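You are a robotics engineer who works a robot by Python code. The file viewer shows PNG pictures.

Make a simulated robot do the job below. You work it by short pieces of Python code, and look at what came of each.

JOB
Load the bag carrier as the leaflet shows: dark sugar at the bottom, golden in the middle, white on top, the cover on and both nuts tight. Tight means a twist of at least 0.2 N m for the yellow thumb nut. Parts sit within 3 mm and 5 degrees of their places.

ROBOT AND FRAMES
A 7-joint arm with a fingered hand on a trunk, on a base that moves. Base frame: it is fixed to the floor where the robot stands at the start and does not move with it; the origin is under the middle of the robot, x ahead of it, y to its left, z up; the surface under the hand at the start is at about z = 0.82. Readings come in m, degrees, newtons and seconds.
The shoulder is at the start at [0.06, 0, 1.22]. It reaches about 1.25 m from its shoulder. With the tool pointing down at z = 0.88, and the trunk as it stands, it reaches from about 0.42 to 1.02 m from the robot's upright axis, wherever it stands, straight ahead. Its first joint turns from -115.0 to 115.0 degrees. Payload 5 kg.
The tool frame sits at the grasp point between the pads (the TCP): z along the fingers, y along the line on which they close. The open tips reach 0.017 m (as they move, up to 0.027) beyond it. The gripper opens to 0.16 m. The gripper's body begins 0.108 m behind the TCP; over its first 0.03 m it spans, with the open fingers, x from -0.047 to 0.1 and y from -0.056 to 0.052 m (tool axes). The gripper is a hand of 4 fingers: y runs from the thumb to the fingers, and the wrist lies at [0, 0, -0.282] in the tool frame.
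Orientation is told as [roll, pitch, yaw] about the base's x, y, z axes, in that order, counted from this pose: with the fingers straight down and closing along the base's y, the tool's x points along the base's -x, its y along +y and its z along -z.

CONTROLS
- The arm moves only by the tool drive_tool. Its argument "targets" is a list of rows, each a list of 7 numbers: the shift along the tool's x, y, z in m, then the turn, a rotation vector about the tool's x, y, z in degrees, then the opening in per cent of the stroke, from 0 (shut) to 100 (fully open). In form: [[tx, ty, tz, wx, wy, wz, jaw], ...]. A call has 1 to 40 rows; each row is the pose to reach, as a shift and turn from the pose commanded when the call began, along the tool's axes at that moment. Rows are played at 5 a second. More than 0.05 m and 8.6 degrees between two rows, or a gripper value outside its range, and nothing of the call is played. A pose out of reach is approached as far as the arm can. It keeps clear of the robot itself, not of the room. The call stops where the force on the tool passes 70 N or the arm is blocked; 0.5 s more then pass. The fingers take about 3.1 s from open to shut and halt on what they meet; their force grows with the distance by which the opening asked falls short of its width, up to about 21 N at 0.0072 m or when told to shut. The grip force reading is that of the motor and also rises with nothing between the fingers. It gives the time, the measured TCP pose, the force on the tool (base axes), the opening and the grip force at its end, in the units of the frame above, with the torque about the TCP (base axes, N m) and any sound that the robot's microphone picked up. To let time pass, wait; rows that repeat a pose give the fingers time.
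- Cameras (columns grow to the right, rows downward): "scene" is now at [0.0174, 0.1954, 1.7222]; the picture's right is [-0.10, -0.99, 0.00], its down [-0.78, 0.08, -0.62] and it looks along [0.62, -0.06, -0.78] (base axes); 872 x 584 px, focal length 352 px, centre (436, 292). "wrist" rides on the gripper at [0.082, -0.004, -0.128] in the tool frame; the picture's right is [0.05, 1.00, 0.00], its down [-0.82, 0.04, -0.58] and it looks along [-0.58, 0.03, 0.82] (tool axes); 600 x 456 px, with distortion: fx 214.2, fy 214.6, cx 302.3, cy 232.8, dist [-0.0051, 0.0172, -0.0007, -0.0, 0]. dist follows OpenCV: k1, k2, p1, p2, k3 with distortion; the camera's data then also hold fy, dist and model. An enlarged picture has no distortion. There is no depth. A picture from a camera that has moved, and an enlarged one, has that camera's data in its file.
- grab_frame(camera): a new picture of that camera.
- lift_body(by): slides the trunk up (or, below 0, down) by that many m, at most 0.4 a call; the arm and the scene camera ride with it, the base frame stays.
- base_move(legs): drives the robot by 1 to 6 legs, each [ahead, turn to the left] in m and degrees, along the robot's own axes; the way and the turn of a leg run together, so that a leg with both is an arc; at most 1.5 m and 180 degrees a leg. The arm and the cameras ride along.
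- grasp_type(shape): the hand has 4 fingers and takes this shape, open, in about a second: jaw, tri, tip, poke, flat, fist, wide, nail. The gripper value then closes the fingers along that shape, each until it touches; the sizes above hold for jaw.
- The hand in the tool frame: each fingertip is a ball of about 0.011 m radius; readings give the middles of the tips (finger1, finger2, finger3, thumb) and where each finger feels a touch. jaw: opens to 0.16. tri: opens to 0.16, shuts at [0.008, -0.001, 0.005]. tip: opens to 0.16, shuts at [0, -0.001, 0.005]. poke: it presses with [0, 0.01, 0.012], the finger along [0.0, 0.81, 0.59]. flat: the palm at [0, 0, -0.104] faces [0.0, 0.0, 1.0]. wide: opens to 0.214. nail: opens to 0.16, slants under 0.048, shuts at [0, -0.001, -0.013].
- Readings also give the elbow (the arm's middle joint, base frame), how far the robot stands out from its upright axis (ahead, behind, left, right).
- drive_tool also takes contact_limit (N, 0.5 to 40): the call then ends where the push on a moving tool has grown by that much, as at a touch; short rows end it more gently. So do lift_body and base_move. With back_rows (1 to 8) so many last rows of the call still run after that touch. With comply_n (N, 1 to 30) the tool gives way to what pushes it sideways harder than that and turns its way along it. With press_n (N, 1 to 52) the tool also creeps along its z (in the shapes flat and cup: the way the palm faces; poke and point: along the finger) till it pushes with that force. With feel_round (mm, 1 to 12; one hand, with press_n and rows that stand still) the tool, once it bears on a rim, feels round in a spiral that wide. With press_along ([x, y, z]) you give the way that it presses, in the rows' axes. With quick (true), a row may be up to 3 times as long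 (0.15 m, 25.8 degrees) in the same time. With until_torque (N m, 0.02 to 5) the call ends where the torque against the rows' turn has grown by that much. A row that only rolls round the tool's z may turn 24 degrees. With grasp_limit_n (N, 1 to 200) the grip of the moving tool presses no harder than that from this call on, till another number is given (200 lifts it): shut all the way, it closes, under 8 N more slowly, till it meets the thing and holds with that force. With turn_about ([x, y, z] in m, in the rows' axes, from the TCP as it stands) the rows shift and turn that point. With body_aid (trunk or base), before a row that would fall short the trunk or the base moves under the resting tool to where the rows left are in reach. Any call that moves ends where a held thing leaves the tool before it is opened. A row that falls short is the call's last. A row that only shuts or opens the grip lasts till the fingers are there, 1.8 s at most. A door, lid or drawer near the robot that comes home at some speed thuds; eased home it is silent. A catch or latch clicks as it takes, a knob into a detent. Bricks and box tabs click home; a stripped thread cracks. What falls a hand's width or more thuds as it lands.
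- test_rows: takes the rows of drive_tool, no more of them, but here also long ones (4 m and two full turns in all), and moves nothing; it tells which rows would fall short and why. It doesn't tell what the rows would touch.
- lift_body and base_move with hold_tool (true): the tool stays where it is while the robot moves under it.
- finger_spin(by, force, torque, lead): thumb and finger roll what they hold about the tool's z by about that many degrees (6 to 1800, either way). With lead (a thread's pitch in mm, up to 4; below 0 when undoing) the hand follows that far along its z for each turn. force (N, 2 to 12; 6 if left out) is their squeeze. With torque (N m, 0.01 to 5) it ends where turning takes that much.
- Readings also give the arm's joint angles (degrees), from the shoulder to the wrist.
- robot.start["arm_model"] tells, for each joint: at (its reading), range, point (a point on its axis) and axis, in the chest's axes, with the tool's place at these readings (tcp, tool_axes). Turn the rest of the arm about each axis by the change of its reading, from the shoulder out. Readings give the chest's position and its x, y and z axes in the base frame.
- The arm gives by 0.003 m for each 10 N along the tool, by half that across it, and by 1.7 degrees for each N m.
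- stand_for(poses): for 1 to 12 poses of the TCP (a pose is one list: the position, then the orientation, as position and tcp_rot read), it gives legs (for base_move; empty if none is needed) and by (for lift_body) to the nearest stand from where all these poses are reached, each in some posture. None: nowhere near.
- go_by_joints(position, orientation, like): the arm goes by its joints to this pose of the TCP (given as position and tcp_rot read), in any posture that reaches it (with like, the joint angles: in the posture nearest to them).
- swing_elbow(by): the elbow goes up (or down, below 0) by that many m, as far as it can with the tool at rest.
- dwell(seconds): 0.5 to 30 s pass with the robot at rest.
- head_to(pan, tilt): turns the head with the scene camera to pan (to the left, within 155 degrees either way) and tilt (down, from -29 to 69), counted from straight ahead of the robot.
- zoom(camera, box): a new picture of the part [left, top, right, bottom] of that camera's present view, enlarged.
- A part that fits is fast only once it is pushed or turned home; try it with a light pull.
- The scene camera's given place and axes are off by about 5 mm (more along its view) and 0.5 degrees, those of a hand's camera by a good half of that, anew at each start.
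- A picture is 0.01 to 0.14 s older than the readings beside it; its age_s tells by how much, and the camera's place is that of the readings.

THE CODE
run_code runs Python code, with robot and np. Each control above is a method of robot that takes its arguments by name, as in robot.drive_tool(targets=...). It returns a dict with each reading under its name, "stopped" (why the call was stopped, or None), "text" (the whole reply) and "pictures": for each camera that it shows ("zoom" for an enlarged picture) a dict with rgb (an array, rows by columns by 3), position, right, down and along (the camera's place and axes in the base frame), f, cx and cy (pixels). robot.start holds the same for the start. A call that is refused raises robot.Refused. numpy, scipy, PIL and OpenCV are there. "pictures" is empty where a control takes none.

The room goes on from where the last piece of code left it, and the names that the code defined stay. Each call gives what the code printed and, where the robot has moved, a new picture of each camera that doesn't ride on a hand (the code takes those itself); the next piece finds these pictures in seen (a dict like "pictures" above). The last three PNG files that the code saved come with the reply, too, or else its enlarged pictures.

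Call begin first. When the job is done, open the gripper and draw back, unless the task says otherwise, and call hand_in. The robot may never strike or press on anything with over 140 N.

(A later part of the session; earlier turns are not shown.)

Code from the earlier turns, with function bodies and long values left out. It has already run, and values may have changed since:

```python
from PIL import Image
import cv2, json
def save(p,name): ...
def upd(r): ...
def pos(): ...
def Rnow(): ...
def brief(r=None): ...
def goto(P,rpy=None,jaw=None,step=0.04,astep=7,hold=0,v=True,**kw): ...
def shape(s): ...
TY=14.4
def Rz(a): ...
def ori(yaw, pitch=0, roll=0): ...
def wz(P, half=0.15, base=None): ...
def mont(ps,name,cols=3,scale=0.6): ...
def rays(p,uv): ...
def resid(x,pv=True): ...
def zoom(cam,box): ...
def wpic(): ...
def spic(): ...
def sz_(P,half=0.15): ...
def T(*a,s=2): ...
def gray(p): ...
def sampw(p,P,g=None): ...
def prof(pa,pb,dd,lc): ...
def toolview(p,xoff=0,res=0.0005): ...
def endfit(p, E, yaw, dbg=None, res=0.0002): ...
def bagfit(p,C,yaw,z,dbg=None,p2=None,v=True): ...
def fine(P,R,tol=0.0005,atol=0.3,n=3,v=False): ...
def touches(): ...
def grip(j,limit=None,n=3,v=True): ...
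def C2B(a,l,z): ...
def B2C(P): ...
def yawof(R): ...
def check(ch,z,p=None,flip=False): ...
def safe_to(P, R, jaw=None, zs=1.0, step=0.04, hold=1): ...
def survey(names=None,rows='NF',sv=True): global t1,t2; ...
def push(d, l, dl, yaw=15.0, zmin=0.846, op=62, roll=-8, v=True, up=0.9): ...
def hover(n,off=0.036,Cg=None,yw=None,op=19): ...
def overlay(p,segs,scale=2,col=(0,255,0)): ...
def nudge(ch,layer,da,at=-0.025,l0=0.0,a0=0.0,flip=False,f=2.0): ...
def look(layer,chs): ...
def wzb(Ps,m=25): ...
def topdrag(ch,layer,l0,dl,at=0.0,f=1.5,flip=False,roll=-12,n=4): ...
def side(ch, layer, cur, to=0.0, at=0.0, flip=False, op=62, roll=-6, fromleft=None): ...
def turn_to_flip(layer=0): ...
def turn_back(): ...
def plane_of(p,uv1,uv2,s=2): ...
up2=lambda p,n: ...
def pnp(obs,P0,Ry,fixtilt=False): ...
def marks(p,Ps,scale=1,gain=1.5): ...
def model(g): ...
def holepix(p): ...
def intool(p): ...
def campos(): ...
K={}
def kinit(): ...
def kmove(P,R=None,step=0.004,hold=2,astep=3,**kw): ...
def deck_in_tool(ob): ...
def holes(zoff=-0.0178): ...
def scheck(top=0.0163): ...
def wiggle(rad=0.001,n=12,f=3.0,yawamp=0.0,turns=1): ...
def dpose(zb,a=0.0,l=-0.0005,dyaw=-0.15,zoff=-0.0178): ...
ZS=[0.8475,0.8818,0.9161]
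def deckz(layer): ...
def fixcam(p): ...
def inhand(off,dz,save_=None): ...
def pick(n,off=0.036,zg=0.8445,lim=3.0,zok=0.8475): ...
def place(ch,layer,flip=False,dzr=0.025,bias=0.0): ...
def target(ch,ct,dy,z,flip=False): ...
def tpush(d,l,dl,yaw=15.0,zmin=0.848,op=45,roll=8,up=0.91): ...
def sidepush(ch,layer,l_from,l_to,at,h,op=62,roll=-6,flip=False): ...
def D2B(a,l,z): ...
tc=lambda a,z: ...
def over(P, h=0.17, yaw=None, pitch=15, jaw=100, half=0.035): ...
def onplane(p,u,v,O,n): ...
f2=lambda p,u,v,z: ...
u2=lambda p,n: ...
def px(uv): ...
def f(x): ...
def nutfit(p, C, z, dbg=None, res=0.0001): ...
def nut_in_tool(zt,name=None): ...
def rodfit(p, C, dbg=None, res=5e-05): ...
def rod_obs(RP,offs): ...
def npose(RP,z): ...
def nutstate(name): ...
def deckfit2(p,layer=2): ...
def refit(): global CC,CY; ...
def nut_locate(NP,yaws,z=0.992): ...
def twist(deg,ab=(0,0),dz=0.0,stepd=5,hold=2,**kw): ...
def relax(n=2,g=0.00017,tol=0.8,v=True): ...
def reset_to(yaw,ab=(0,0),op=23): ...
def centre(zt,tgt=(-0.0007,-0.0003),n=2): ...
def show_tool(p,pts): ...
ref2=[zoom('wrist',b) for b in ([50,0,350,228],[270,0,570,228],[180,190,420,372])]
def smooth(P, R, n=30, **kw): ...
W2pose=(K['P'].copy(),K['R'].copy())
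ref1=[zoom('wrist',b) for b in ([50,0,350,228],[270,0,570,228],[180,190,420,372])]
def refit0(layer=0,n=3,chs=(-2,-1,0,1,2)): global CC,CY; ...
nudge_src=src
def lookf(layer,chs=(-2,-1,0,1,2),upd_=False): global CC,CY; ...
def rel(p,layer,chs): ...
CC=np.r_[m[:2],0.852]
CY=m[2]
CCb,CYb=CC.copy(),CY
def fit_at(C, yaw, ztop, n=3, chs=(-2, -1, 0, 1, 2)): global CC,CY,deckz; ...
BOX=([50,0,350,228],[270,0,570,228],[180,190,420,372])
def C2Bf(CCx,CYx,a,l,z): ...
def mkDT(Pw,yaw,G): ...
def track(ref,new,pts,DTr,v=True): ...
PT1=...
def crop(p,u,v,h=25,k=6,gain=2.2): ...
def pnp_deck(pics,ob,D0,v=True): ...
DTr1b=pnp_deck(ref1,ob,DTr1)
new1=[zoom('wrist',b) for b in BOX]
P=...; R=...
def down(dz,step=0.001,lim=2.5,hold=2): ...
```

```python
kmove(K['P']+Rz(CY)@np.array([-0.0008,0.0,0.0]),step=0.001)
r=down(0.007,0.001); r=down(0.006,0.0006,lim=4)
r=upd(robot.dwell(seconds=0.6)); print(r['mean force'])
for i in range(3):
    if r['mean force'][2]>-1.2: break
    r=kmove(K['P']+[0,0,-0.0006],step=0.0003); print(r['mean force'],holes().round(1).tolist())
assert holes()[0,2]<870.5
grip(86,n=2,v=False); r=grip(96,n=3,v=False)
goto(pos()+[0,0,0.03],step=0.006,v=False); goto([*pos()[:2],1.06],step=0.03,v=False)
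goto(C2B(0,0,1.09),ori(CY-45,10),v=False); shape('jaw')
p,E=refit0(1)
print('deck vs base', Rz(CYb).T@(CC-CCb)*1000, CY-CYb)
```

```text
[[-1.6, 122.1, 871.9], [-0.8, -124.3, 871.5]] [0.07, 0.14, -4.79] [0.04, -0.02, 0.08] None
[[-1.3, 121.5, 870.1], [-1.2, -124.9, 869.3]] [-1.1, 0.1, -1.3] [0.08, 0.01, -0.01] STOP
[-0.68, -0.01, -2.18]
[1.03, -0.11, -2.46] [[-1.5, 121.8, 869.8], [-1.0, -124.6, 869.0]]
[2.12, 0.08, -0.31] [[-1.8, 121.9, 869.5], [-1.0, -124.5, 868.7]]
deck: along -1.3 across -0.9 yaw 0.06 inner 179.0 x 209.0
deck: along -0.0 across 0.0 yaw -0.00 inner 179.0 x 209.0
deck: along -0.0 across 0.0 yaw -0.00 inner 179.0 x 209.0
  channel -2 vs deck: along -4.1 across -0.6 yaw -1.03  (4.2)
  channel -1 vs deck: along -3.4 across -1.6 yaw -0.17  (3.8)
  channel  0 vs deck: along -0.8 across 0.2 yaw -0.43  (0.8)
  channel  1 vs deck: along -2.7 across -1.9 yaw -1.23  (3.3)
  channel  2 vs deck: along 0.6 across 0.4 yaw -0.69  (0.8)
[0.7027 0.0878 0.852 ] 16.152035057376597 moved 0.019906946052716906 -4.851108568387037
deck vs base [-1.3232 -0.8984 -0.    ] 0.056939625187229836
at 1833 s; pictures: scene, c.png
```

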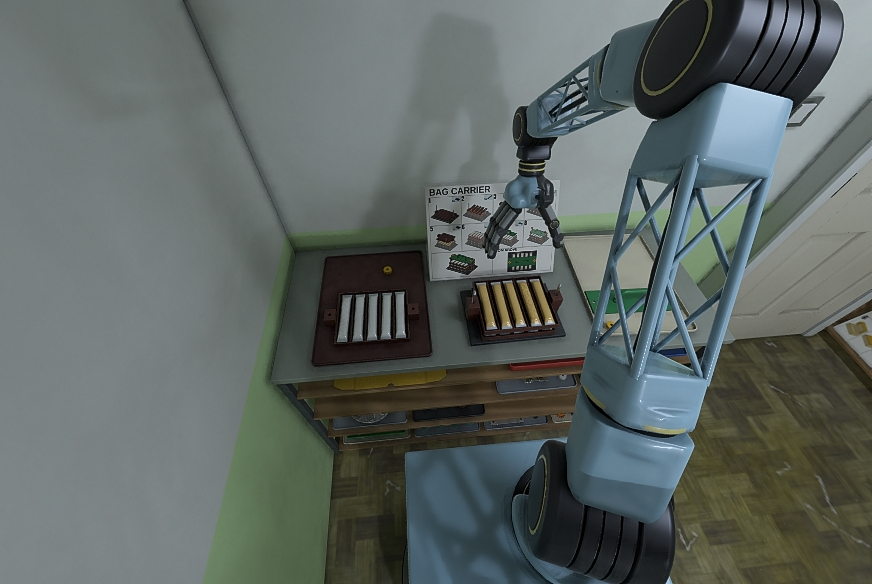

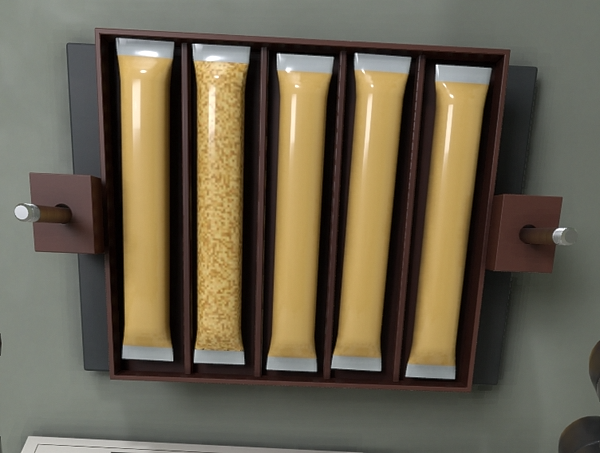

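```python
def rods_vs_deck(layer):
    b=wpic(); out=[]; dbg=[]
    p=fixcam(wz(C2B(0,0,ZS[layer]),0.175,b)); a,l,th=deckfit2(p,layer)
    for s in (1,-1):
        RP=C2B(0,s*0.123,0.951); q=fixcam(wz(RP,0.03,b)); e=B2C(rodfit(q,RP,dbg)); out.append([e[0]-a+th*s*0.123,e[1]-l])
    out=np.array(out)*1000; print('rod tips in deck frame',out.round(1).tolist(),'deck vs rods: a %.1f l %.1f yaw %.2f'%(-out[:,0].mean(),-out[:,1].mean(),np.degrees((out[0,0]-out[1,0])/246)))
    return out,dbg
o,dbg=rods_vs_deck(1); mont(dbg,'a.png',cols=2,scale=1)
```

```text
deck: along -0.0 across 0.0 yaw 0.01 inner 179.0 x 209.0
rod tips in deck frame [[1.2, 125.0], [1.1, -123.4]] deck vs rods: a -1.1 l -0.8 yaw 0.01
at 1833 s; pictures: a.png
```

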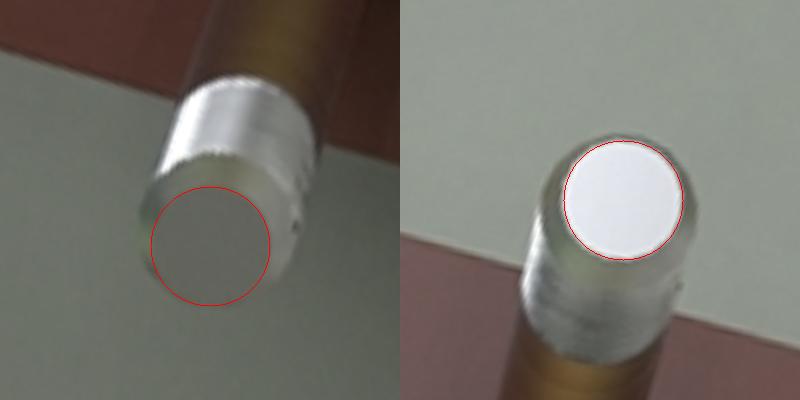

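```python
nudge(-2,1,0.0056,at=0.028,l0=E[-2][1],a0=E[-2][0])
nudge(-1,1,0.0049,at=0.028,l0=E[-1][1],a0=E[-1][0])
nudge(0,1,0.0022,at=0.0,l0=E[0][1],a0=E[0][0])
p,E=refit0(1); o,dbg=rods_vs_deck(1)
```

```text
end0 -87.8 q 0.92
hand [ 5.0152  0.4215 -0.4   ] [-0.3, -0.5, 1.6] bag moved 3.9 q 0.96
hand [5.1239 0.0777 0.2   ] [-0.4, 0.0, 2.4] bag moved 4.0 q 0.97
hand [8.0789 0.5753 1.4   ] [0.0, 0.2, 0.9] bag moved 6.0 q 0.94
end0 -87.8 q 0.95
hand [ 2.816   0.0394 -0.7571] [-0.5, -0.2, 4.0] bag moved 3.7 q 0.96
hand [4.5197 0.1485 0.    ] [-1.0, -0.6, 1.0] bag moved -12.7 q 1.00
hand [22.8868  0.6592  0.6   ] [0.3, 0.0, 1.4] bag moved -12.7 q 0.00
hand [40.4329  0.5684 -0.1   ] [-0.8, 0.9, 1.8] bag moved -12.7 q 0.00
hand [57.6269 -0.4552 -1.4   ] [-0.2, 0.2, 2.8] bag moved -12.7 q 0.00
hand [74.4377  0.7426  0.043 ] [0.2, 0.0, 1.2] bag moved -12.7 q 0.00
hand [93.3264  0.3862 -3.0571] [-0.6, -1.0, -1.0] bag moved -12.7 q 0.00
end0 -83.9 q 0.95
hand [2.1686 0.9624 0.6428] [-0.6, -0.6, 2.4] bag moved -0.2 q 0.95
hand [ 4.1534  1.4222 -0.2572] [-0.4, -0.3, -0.1] bag moved 1.3 q 0.95
hand [6.3626 0.7824 0.3428] [-0.2, -1.1, 2.0] bag moved 2.2 q 0.95
deck: along 0.6 across -0.3 yaw 0.12 inner 179.0 x 208.9
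deck: along -0.0 across 0.0 yaw -0.00 inner 179.0 x 208.9
deck: along -0.0 across 0.0 yaw -0.00 inner 179.0 x 208.9
  channel -2 vs deck: along 0.6 across -0.4 yaw -1.02  (0.7)
  channel -1 vs deck: along 5.0 across -2.6 yaw -0.03  (5.6)
  channel  0 vs deck: along 1.3 across 2.8 yaw 0.34  (3.0)
  channel  1 vs deck: along -2.7 across -1.9 yaw -1.24  (3.3)
  channel  2 vs deck: along 0.7 across 0.4 yaw -0.71  (0.8)
[0.7034 0.0877 0.852 ] 16.26679129450496 moved 0.01950576861073357 -4.736352331258676
deck: along 0.0 across -0.0 yaw -0.00 inner 179.0 x 208.9
rod tips in deck frame [[0.7, 125.0], [0.3, -123.2]] deck vs rods: a -0.5 l -0.9 yaw 0.10
at 1887 s; pictures: scene, b.png, c.png
```

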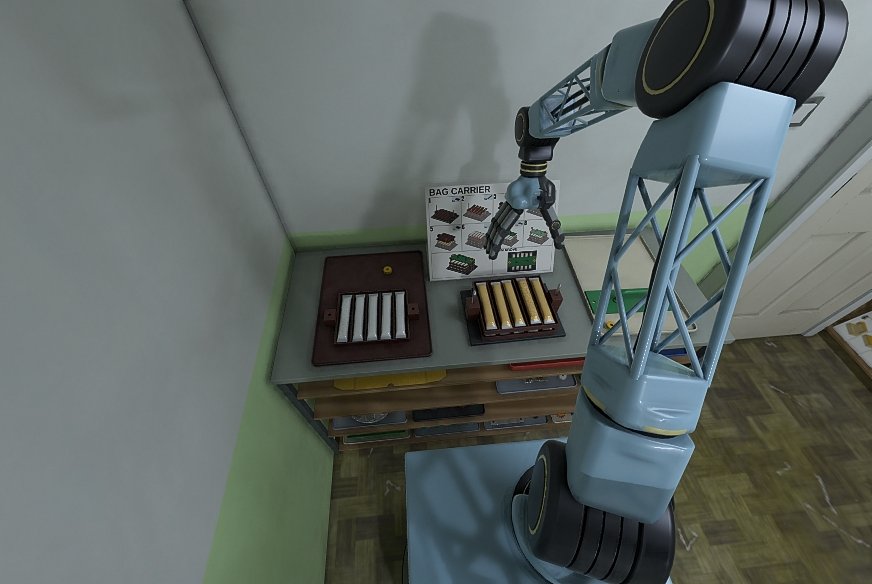

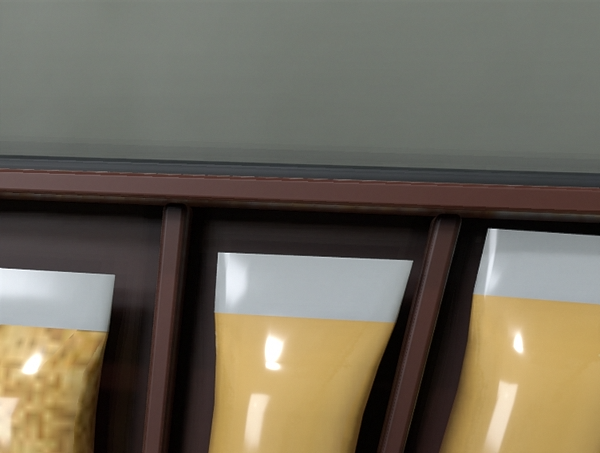

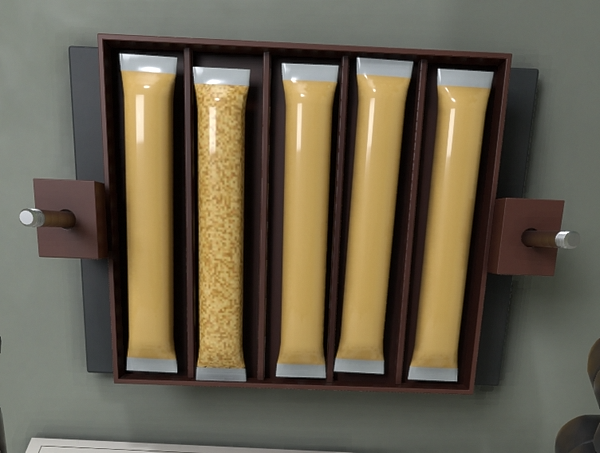

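```python
src=nudge_src.replace("        rem=da-(e-e0)\n","        rem=da-(e-e0)\n        trav=abs((B2C(pos()+Rnow()@tip)-b)[0])\n        if q<0.8 or q>0.995 or trav>abs(da)+0.009 or (e-e0)*np.sign(da)<-0.002: print('guard stop'); break\n").replace("st=np.sign(da)*max(0.0012,abs(rem))","st=np.sign(da)*min(0.004,max(0.0012,abs(rem)))")
exec(src); nudge_src=src
nudge(-1,1,-0.0052,at=-0.026,l0=E[-1][1],a0=E[-1][0])
turn_to_flip()
nudge(1,1,0.0038,at=0.03,l0=E[1][1],a0=E[1][0],flip=True)
p,E=lookf(1)
```

```text
end0 -80.0 q 0.95
hand [-3.9144  0.9061 -0.1427] [0.6, -0.4, 2.2] bag moved -1.0 q 0.95
hand [-8.1584  0.9986 -0.5427] [-0.1, 0.2, 1.8] bag moved -3.4 q 0.94
hand [-10.1903   1.1748  -0.6427] [0.3, -0.3, 0.2] bag moved -3.5 q 0.94
hand [-12.6145   0.0071  -1.0427] [0.2, 0.1, 1.0] bag moved -4.5 q 0.95
hand [-13.6503   1.4552  -1.3427] [-0.4, 0.7, 1.9] bag moved -4.8 q 0.95
end0 80.4 q 0.93
hand [ 2.7162  1.8117 -1.3   ] [-0.4, 0.1, 3.2] bag moved -0.1 q 0.93
hand [ 6.0563  2.1913 -0.6   ] [-0.7, -0.6, 2.9] bag moved 1.9 q 0.92
hand [ 8.1641  0.8471 -0.7   ] [0.6, -0.2, 2.5] bag moved 2.7 q 0.93
hand [ 8.1682  1.5751 -1.1   ] [0.2, -0.6, 3.0] bag moved 2.7 q 0.91
hand [10.0762  1.3308 -0.7   ] [-0.2, 0.7, 3.0] bag moved 2.6 q 0.91
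hand [12.7121  1.0825 -1.4   ] [0.1, 1.3, 2.2] bag moved 4.9 q 0.90
deck: along -0.8 across -0.3 yaw 0.36 inner 179.1 x 207.2
  channel -2 vs deck: along 0.1 across -0.3 yaw -1.38  (0.3)
  channel -1 vs deck: along -0.3 across -2.1 yaw -0.56  (2.1)
  channel  0 vs deck: along 1.3 across 3.8 yaw 0.01  (4.0)
  channel  1 vs deck: along 1.0 across -0.5 yaw -1.66  (1.1)
  channel  2 vs deck: along 1.2 across 2.1 yaw -1.03  (2.4)
at 1930 s; pictures: scene, b.png, c.png
```

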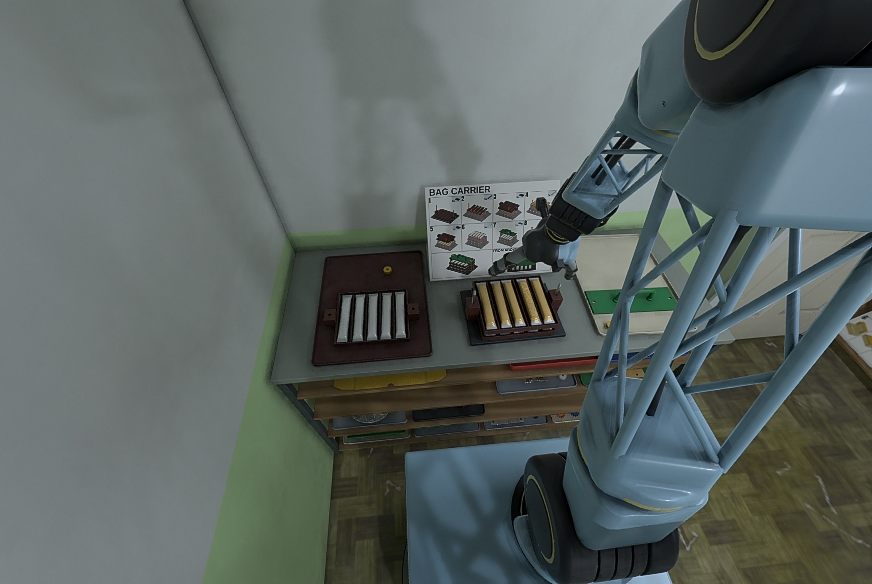

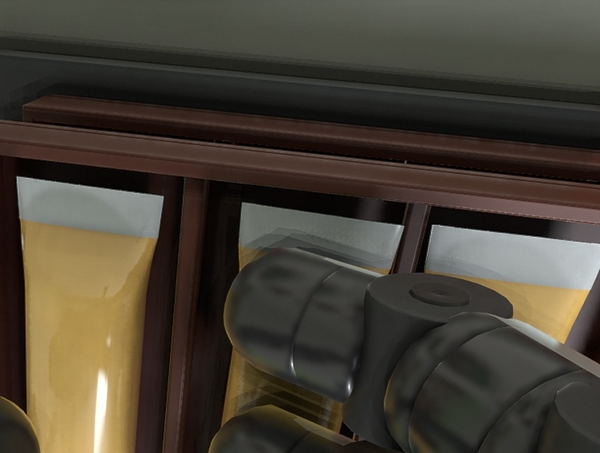

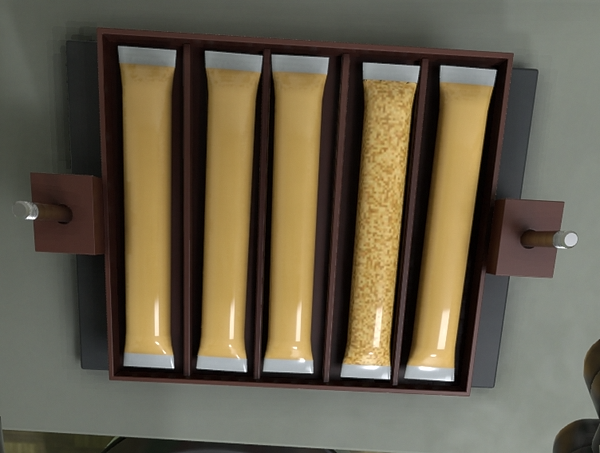

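```python
sidepush(-1,1,-0.0224,-0.0193,0.0,0.0148,op=62,flip=True)
sidepush(1,1,-0.0205,-0.0175,0.022,0.0165,op=75,flip=True)
turn_back()
p,E=refit0(1)
```

```text
ball [  0.1723 -22.5236  15.3376] [0.     0.0597 0.0062]
ball [ -0.0562 -19.1616  15.0824] [0.19, 0.14, 0.14] None
ball [ 22.2129 -20.3605  16.2981] [0.0007 0.0704 0.0063]
ball [ 22.217  -17.1556  16.4778] [-0.4, -0.09, 0.1] None
deck: along -0.6 across 0.7 yaw 0.00 inner 179.2 x 209.2
deck: along 0.0 across -0.0 yaw -0.00 inner 179.2 x 209.2
deck: along 0.0 across 0.0 yaw 0.00 inner 179.2 x 209.2
  channel -2 vs deck: along 0.7 across -0.5 yaw -1.02  (0.8)
  channel -1 vs deck: along 0.0 across -1.5 yaw -0.12  (1.5)
  channel  0 vs deck: along 1.3 across 2.7 yaw 0.37  (3.0)
  channel  1 vs deck: along 0.5 across -0.3 yaw -0.39  (0.6)
  channel  2 vs deck: along 0.6 across 0.4 yaw -0.68  (0.8)
[0.7026 0.0882 0.852 ] 16.26748938331333 moved 0.019771484035237843 -4.735654242450305
at 1967 s; pictures: scene, c.png
```

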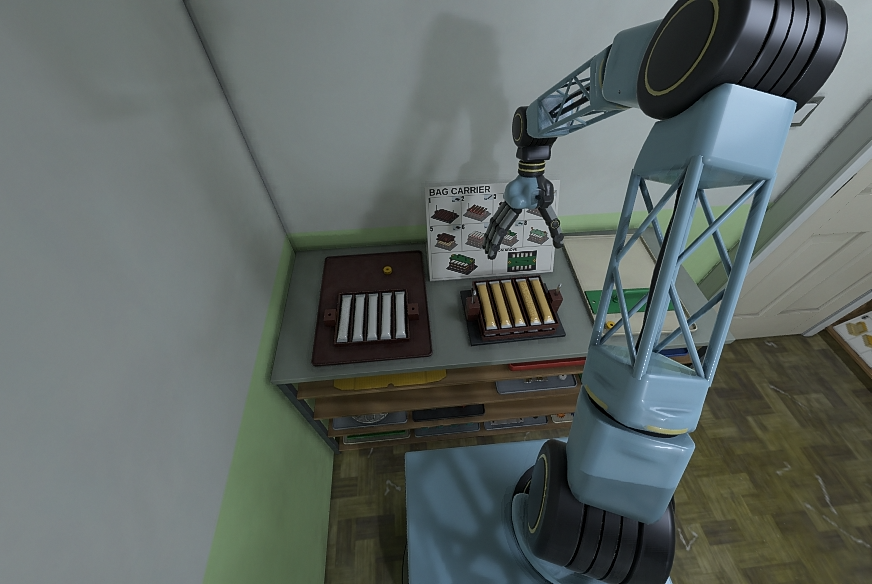

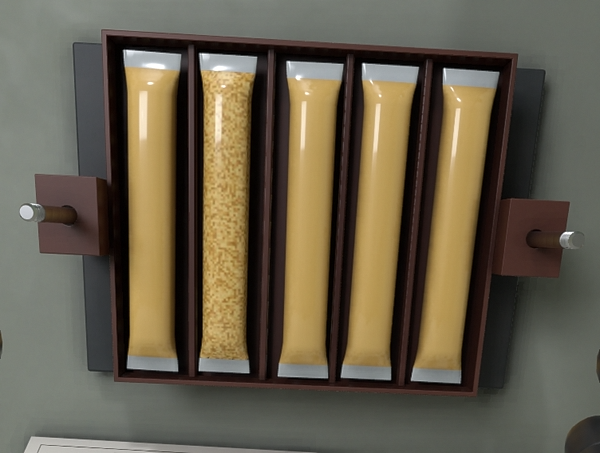

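```python
sidepush(0,1,0.0221,0.0188,-0.024,0.0152,op=45)
sidepush(-1,1,-0.0218,-0.0185,-0.022,0.0148,op=62)
p,E=refit0(1); o,dbg=rods_vs_deck(1)
```

```text
ball [-24.0606  21.9907  15.0556] [-0.0003  0.046   0.0072]
ball [-24.2791  18.6387  15.5997] [0.02, 0.26, 0.67] [None, None, [-0.0307, 0.0405, 0.0151], None]
ball [-21.9764 -21.1357  15.1429] [0.0005 0.0597 0.0063]
ball [-21.8241 -17.8928  15.614 ] [0.06, -0.18, 0.2] None
deck: along 0.5 across -0.6 yaw -0.06 inner 179.4 x 209.5
deck: along -0.0 across -0.0 yaw -0.00 inner 179.4 x 209.5
deck: along -0.0 across -0.0 yaw -0.00 inner 179.4 x 209.5
  channel -2 vs deck: along 0.6 across -0.5 yaw -1.00  (0.8)
  channel -1 vs deck: along 0.1 across -0.7 yaw -0.01  (0.7)
  channel  0 vs deck: along 1.3 across 2.0 yaw 0.74  (2.4)
  channel  1 vs deck: along 0.5 across -0.3 yaw -0.39  (0.6)
  channel  2 vs deck: along 0.7 across 0.4 yaw -0.70  (0.8)
[0.7032 0.0877 0.852 ] 16.20630222709268 moved 0.019595560271997447 -4.796841398670953
deck: along -0.1 across -0.0 yaw -0.01 inner 179.4 x 209.5
rod tips in deck frame [[0.6, 125.5], [0.4, -123.5]] deck vs rods: a -0.5 l -1.0 yaw 0.04
at 2001 s; pictures: scene, c.png
```

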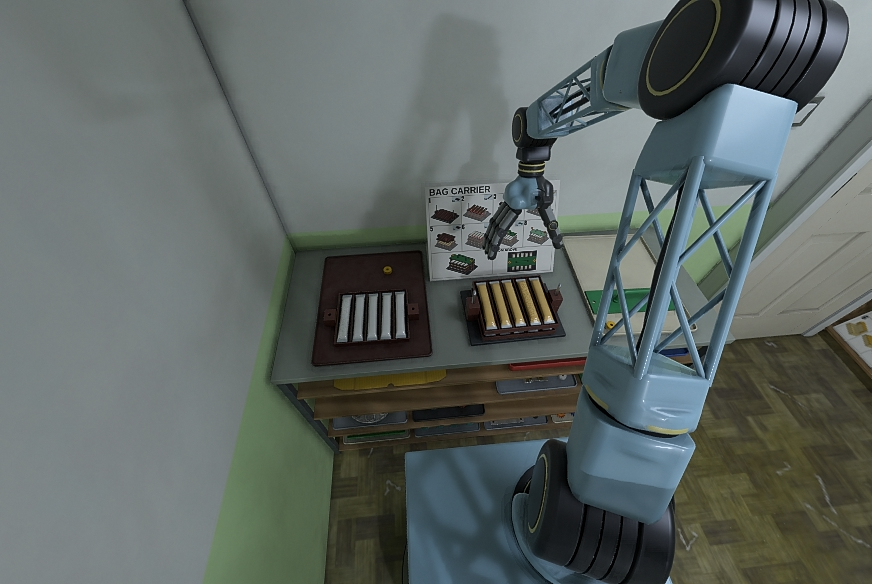

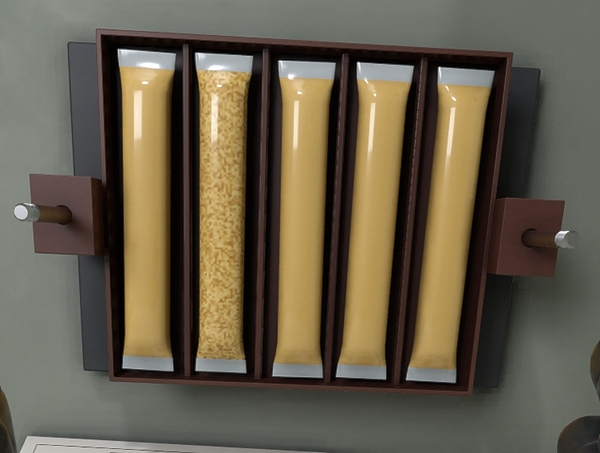

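```python
sidepush(0,1,0.0218,0.0180,0.022,0.0148,op=45)
p,E=refit0(1); o,dbg=rods_vs_deck(1)
```

```text
ball [21.9626 22.2439 14.5315] [0.0004 0.0459 0.0058]
ball [22.3244 17.9426 14.4588] [-0.28, -0.06, 0.35] None
deck: along 0.0 across 0.3 yaw -0.05 inner 179.1 x 209.2
deck: along -0.0 across 0.0 yaw 0.00 inner 179.1 x 209.2
deck: along -0.0 across 0.0 yaw -0.00 inner 179.1 x 209.2
  channel -2 vs deck: along 0.7 across -0.5 yaw -0.99  (0.8)
  channel -1 vs deck: along 0.1 across -0.8 yaw -0.01  (0.8)
  channel  0 vs deck: along 1.3 across -1.3 yaw 0.02  (1.8)
  channel  1 vs deck: along 0.5 across -0.3 yaw -0.41  (0.6)
  channel  2 vs deck: along 0.7 across 0.4 yaw -0.70  (0.8)
[0.7032 0.0879 0.852 ] 16.160200689723528 moved 0.019458955778028808 -4.842942936040107
deck: along 0.0 across -0.0 yaw 0.00 inner 179.1 x 209.2
rod tips in deck frame [[0.6, 125.1], [0.4, -123.4]] deck vs rods: a -0.5 l -0.8 yaw 0.05
at 2021 s; pictures: scene, c.png
```

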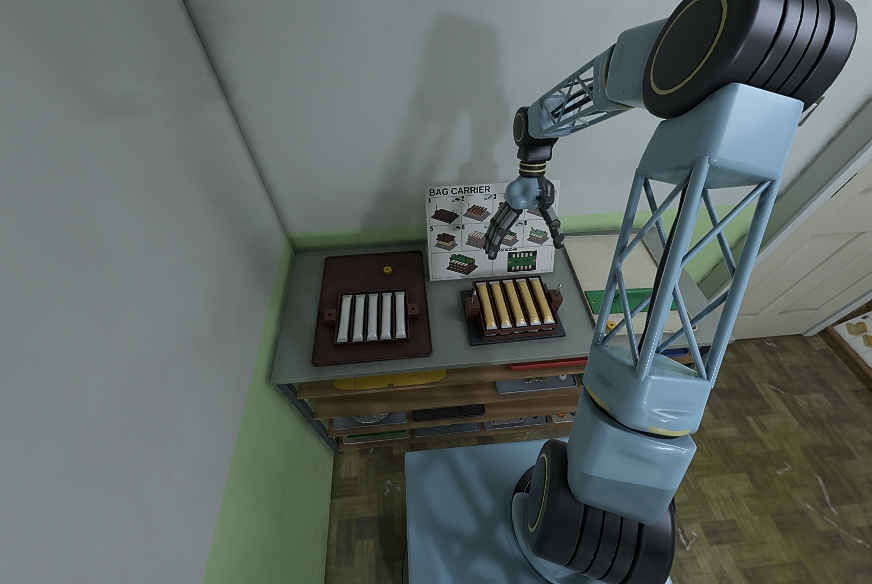

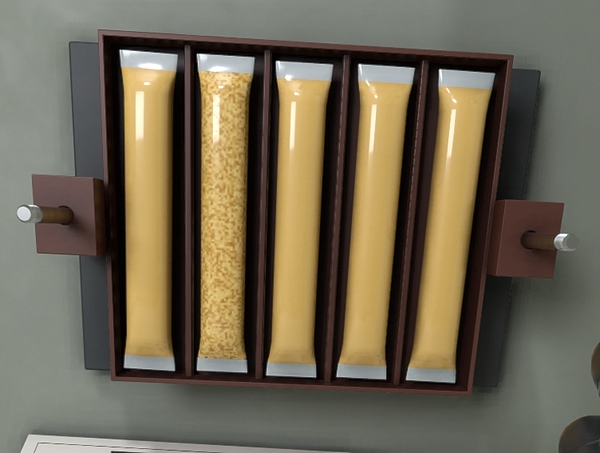

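```python
sidepush(0,1,-0.0219,-0.0185,-0.022,0.0148,op=75)
p,E=refit0(1); o,dbg=rods_vs_deck(1)
```

```text
ball [-21.4915 -22.1916  14.1678] [-0.0002  0.0718  0.0064]
ball [-21.546  -18.7146  14.8078] [-0.09, -0.3, 0.03] None
deck: along 0.2 across 0.3 yaw 0.06 inner 179.2 x 209.2
deck: along -0.0 across 0.0 yaw -0.00 inner 179.2 x 209.2
deck: along -0.0 across 0.0 yaw -0.00 inner 179.2 x 209.2
  channel -2 vs deck: along 0.6 across -0.5 yaw -1.03  (0.8)
  channel -1 vs deck: along 0.1 across -0.9 yaw 0.02  (0.9)
  channel  0 vs deck: along 1.4 across -0.5 yaw -0.21  (1.5)
  channel  1 vs deck: along 0.4 across -0.3 yaw -0.40  (0.6)
  channel  2 vs deck: along 0.6 across 0.4 yaw -0.67  (0.8)
[0.7032 0.0883 0.852 ] 16.217177523970772 moved 0.019177267740707823 -4.785966101792862
deck: along 0.0 across 0.0 yaw -0.00 inner 179.2 x 209.2
rod tips in deck frame [[0.5, 125.2], [0.3, -123.5]] deck vs rods: a -0.4 l -0.8 yaw 0.04
at 2039 s; pictures: scene, c.png
```

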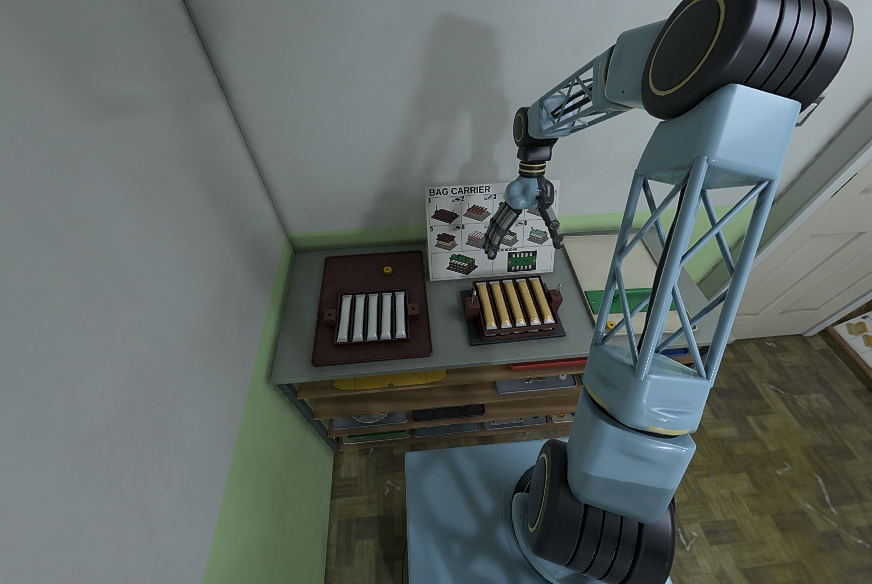

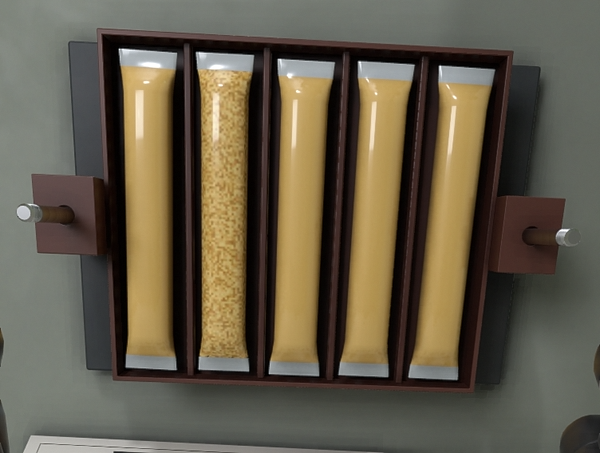

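```python
CY=16.16; CC=np.array([0.7031,0.0880,0.852])+Rz(CY)@np.array([0.00045,0.00085,0]); CCb,CYb=CC.copy(),CY
def frontview(names=('a.png','b.png')):
    goto(C2B(-0.183,0,1.053),ori(CY,-10),jaw=100,hold=3,v=False); kinit(); kmove(K['P']+[0,0,0.002]); kmove(K['P']+[0,0,-0.002])
    ps=[]
    for s,nm in zip((1,-1),names):
        p=fixcam(wz(C2B(-0.085,s*0.052,0.872),0.075)); ps.append(p)
        im=np.clip(255*(p['rgb']/255.)**0.7,0,255).astype(np.uint8); Image.fromarray(cv2.resize(im,None,fx=2,fy=2,interpolation=cv2.INTER_CUBIC)).save(nm)
    return ps
FV1=frontview()
```

```text
at 2042 s; pictures: scene, a.png, b.png
```

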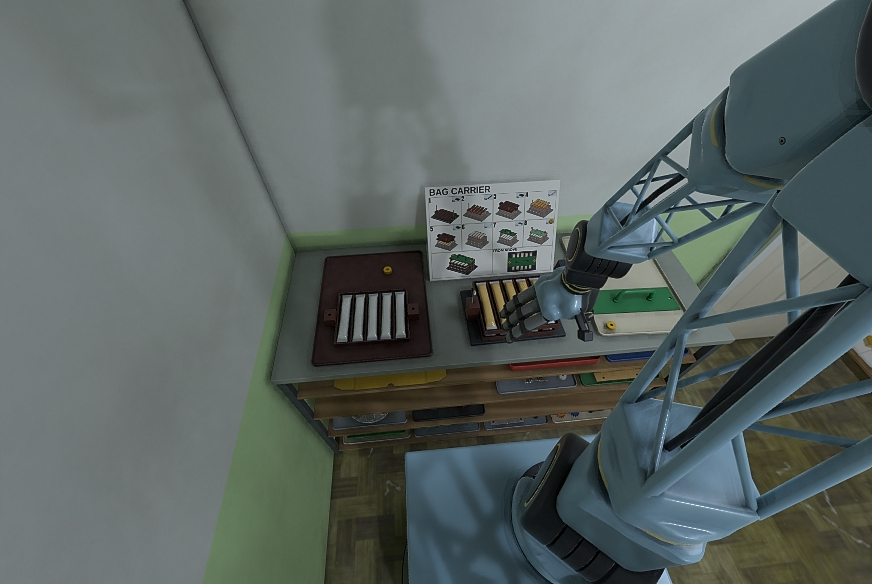

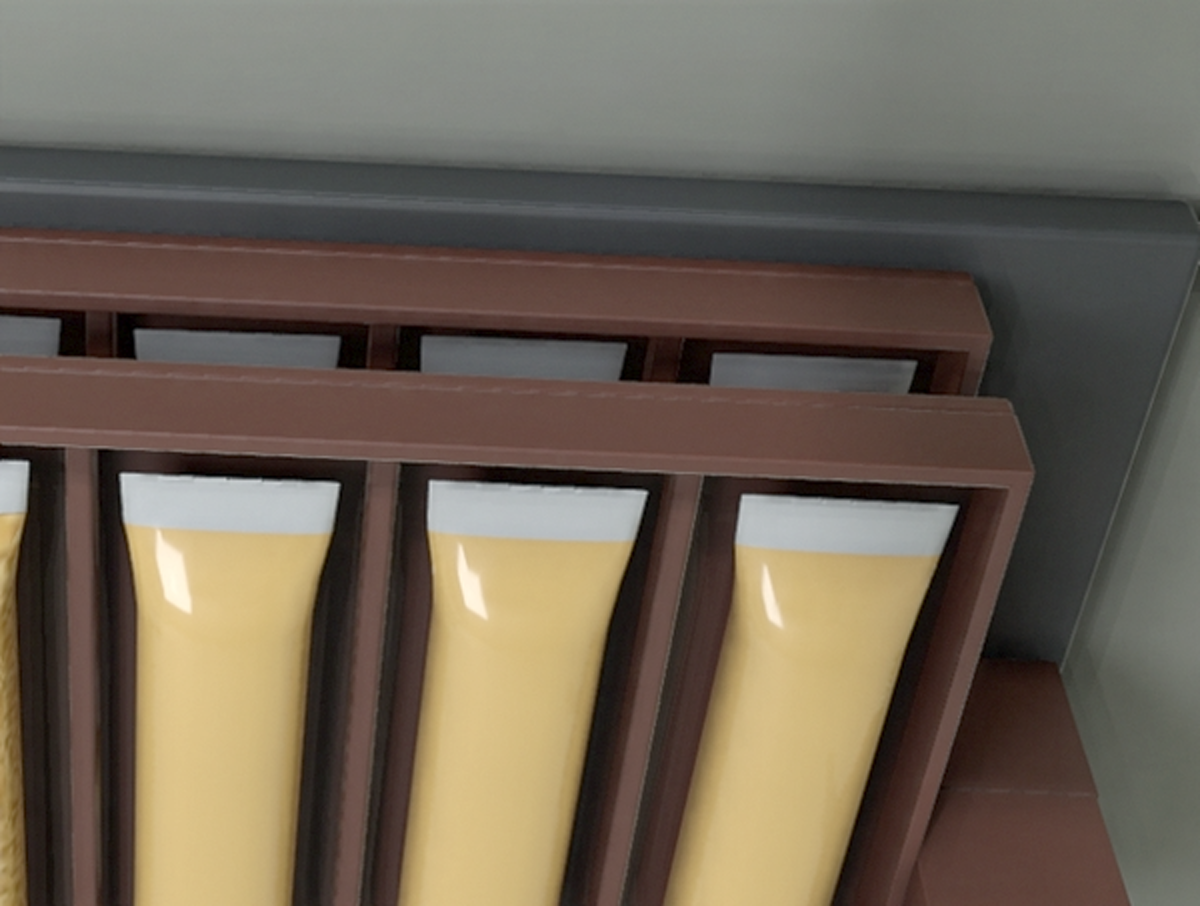

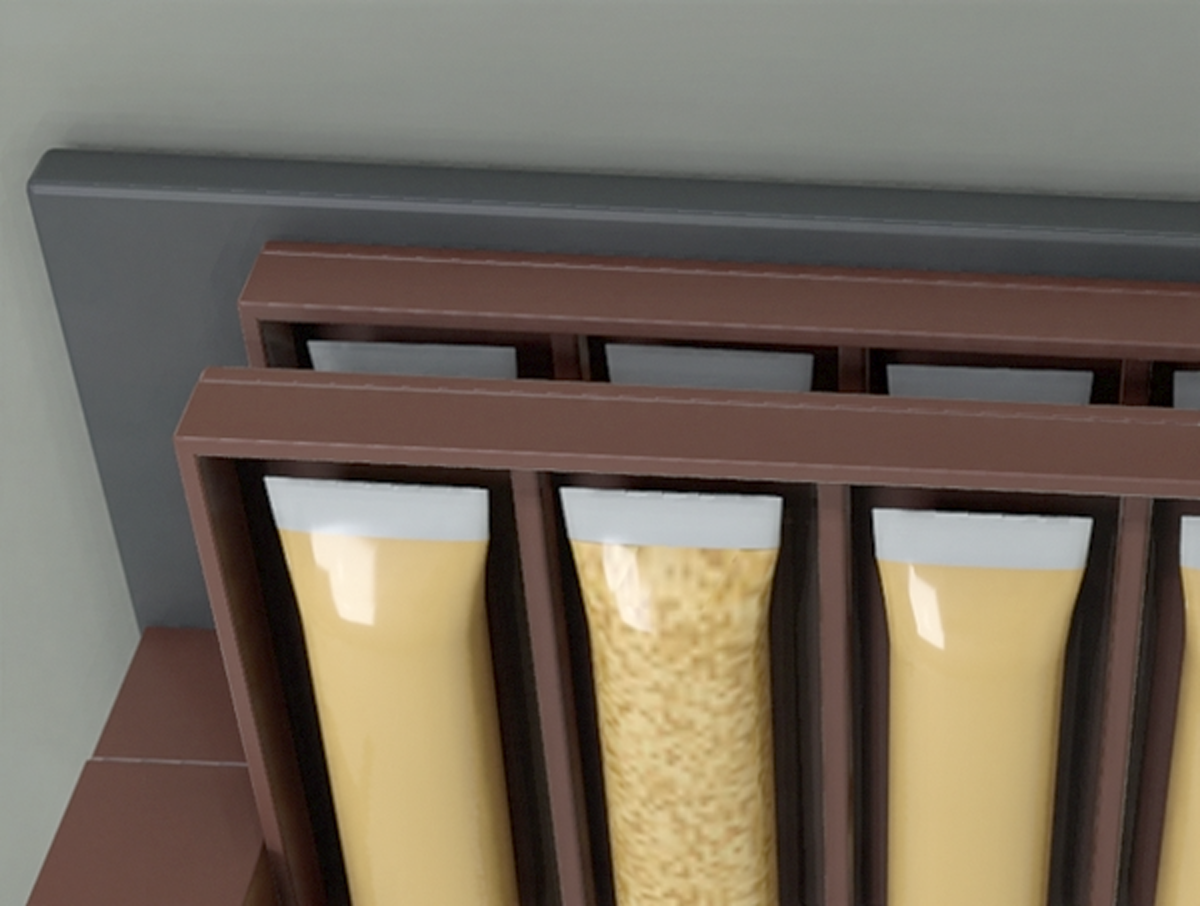

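```python
goto(C2B(-0.05,0.1,1.08),ori(CY-20),v=False)
goto([*W2pose[0][:2],1.06],ori(TY-55),v=False); Rw2=ori(TY-90,0,1.2); goto([*W2pose[0][:2],1.03],Rw2,v=False)
shape('wide')
goto([*W2pose[0][:2],0.91],Rw2,jaw=96,step=0.025,hold=3,v=False)
kinit(); r=kmove([*W2pose[0][:2],0.87],Rw2,step=0.008,contact_limit=3)
r=kmove([*W2pose[0][:2],0.8338],Rw2,step=0.004,contact_limit=2.5); brief(r); assert not r['stopped']; print(K['P'])
grip(90,8,n=2,v=False); r=grip(84,8,n=3); r=grip(70,20,n=3)
kinit(); r=kmove(K['P']+[0,0,0.007],step=0.001,contact_limit=12); brief(r)
new2=[zoom('wrist',b) for b in BOX]
mont(ref2+new2,'a.png',cols=3,scale=1)
cs=[(0,63,7),(0,80,22),(0,410,12),(1,170,21),(1,516,46),(1,500,60),(2,514,327),(2,229,360),(2,334,362)]
mont([crop(ref2[i],u,v) for i,u,v in cs],'b.png',cols=5,scale=1)
```

```text
t 2055.1 pos [0.6187, 0.5053, 0.8344] rot [1.0, -0.3, -75.5] F [-0.7, -0.4, -0.3] T [0.0, 0.0, 0.0] w 0.2063 ff 0.1 stop None
    {'mean force': [-0.43, -0.57, -0.45], "joints allow a turn about the tool's z of": [190.0, -250.0]}
[0.6186 0.505  0.834 ]
t 2057.7 pos [0.6182, 0.5057, 0.8351] rot [1.1, -0.4, -75.5] F [-1.8, -0.1, 2.4] T [0.0, 0.1, 0.0] w 0.1868 ff 8.2 stop None
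    {'mean force': [-1.03, -0.46, 1.17], 'touch': [[0.0305, 0.0913, -0.0052], [0.0001, 0.0914, -0.0053], [-0.0297, 0.0914, -0.0048], [0.0003, -0.0958, -0.009]], "joints allow a turn about the tool's z of": [190.0, -250.0]}
    tips [[0.0298, 0.1004, -0.0005], [0.0002, 0.101, 0.0004], [-0.0301, 0.1006, -0.0017], [0.0001, -0.1074, -0.0051]]
t 2058.4 pos [0.6182, 0.5057, 0.8353] rot [1.1, -0.4, -75.5] F [-0.7, 0.2, 3.0] T [0.01, 0.08, 0.0] w 0.1866 ff 20.4 stop None
    {'mean force': [-1.16, -0.28, 2.67], 'touch': [[0.0305, 0.0914, -0.005], [0.0002, 0.091, -0.0049], [-0.0302, 0.0914, -0.0053], [0.0007, -0.095, -0.0079]], "joints allow a turn about the tool's z of": [190.0, -250.0]}
    tips [[0.0297, 0.1, -0.0002], [0.0003, 0.1, -0.0008], [-0.0303, 0.1015, 0.0002], [0.0003, -0.1063, -0.0049]]
t 2060.7 pos [0.6166, 0.5059, 0.8397] rot [1.1, -0.3, -75.4] F [-0.3, -0.3, -4.3] T [0.01, 0.01, 0.02] w 0.1861 ff 19.8 stop None
    {'mean force': [0.09, -0.14, -3.49], 'touch': [[0.0293, 0.0909, -0.0049], [0.0001, 0.0913, -0.005], [-0.0298, 0.0908, -0.0049], [0.0003, -0.0946, -0.0071]], "joints allow a turn about the tool's z of": [190.0, -250.0]}
at 2061 s; pictures: scene, a.png, b.png
```

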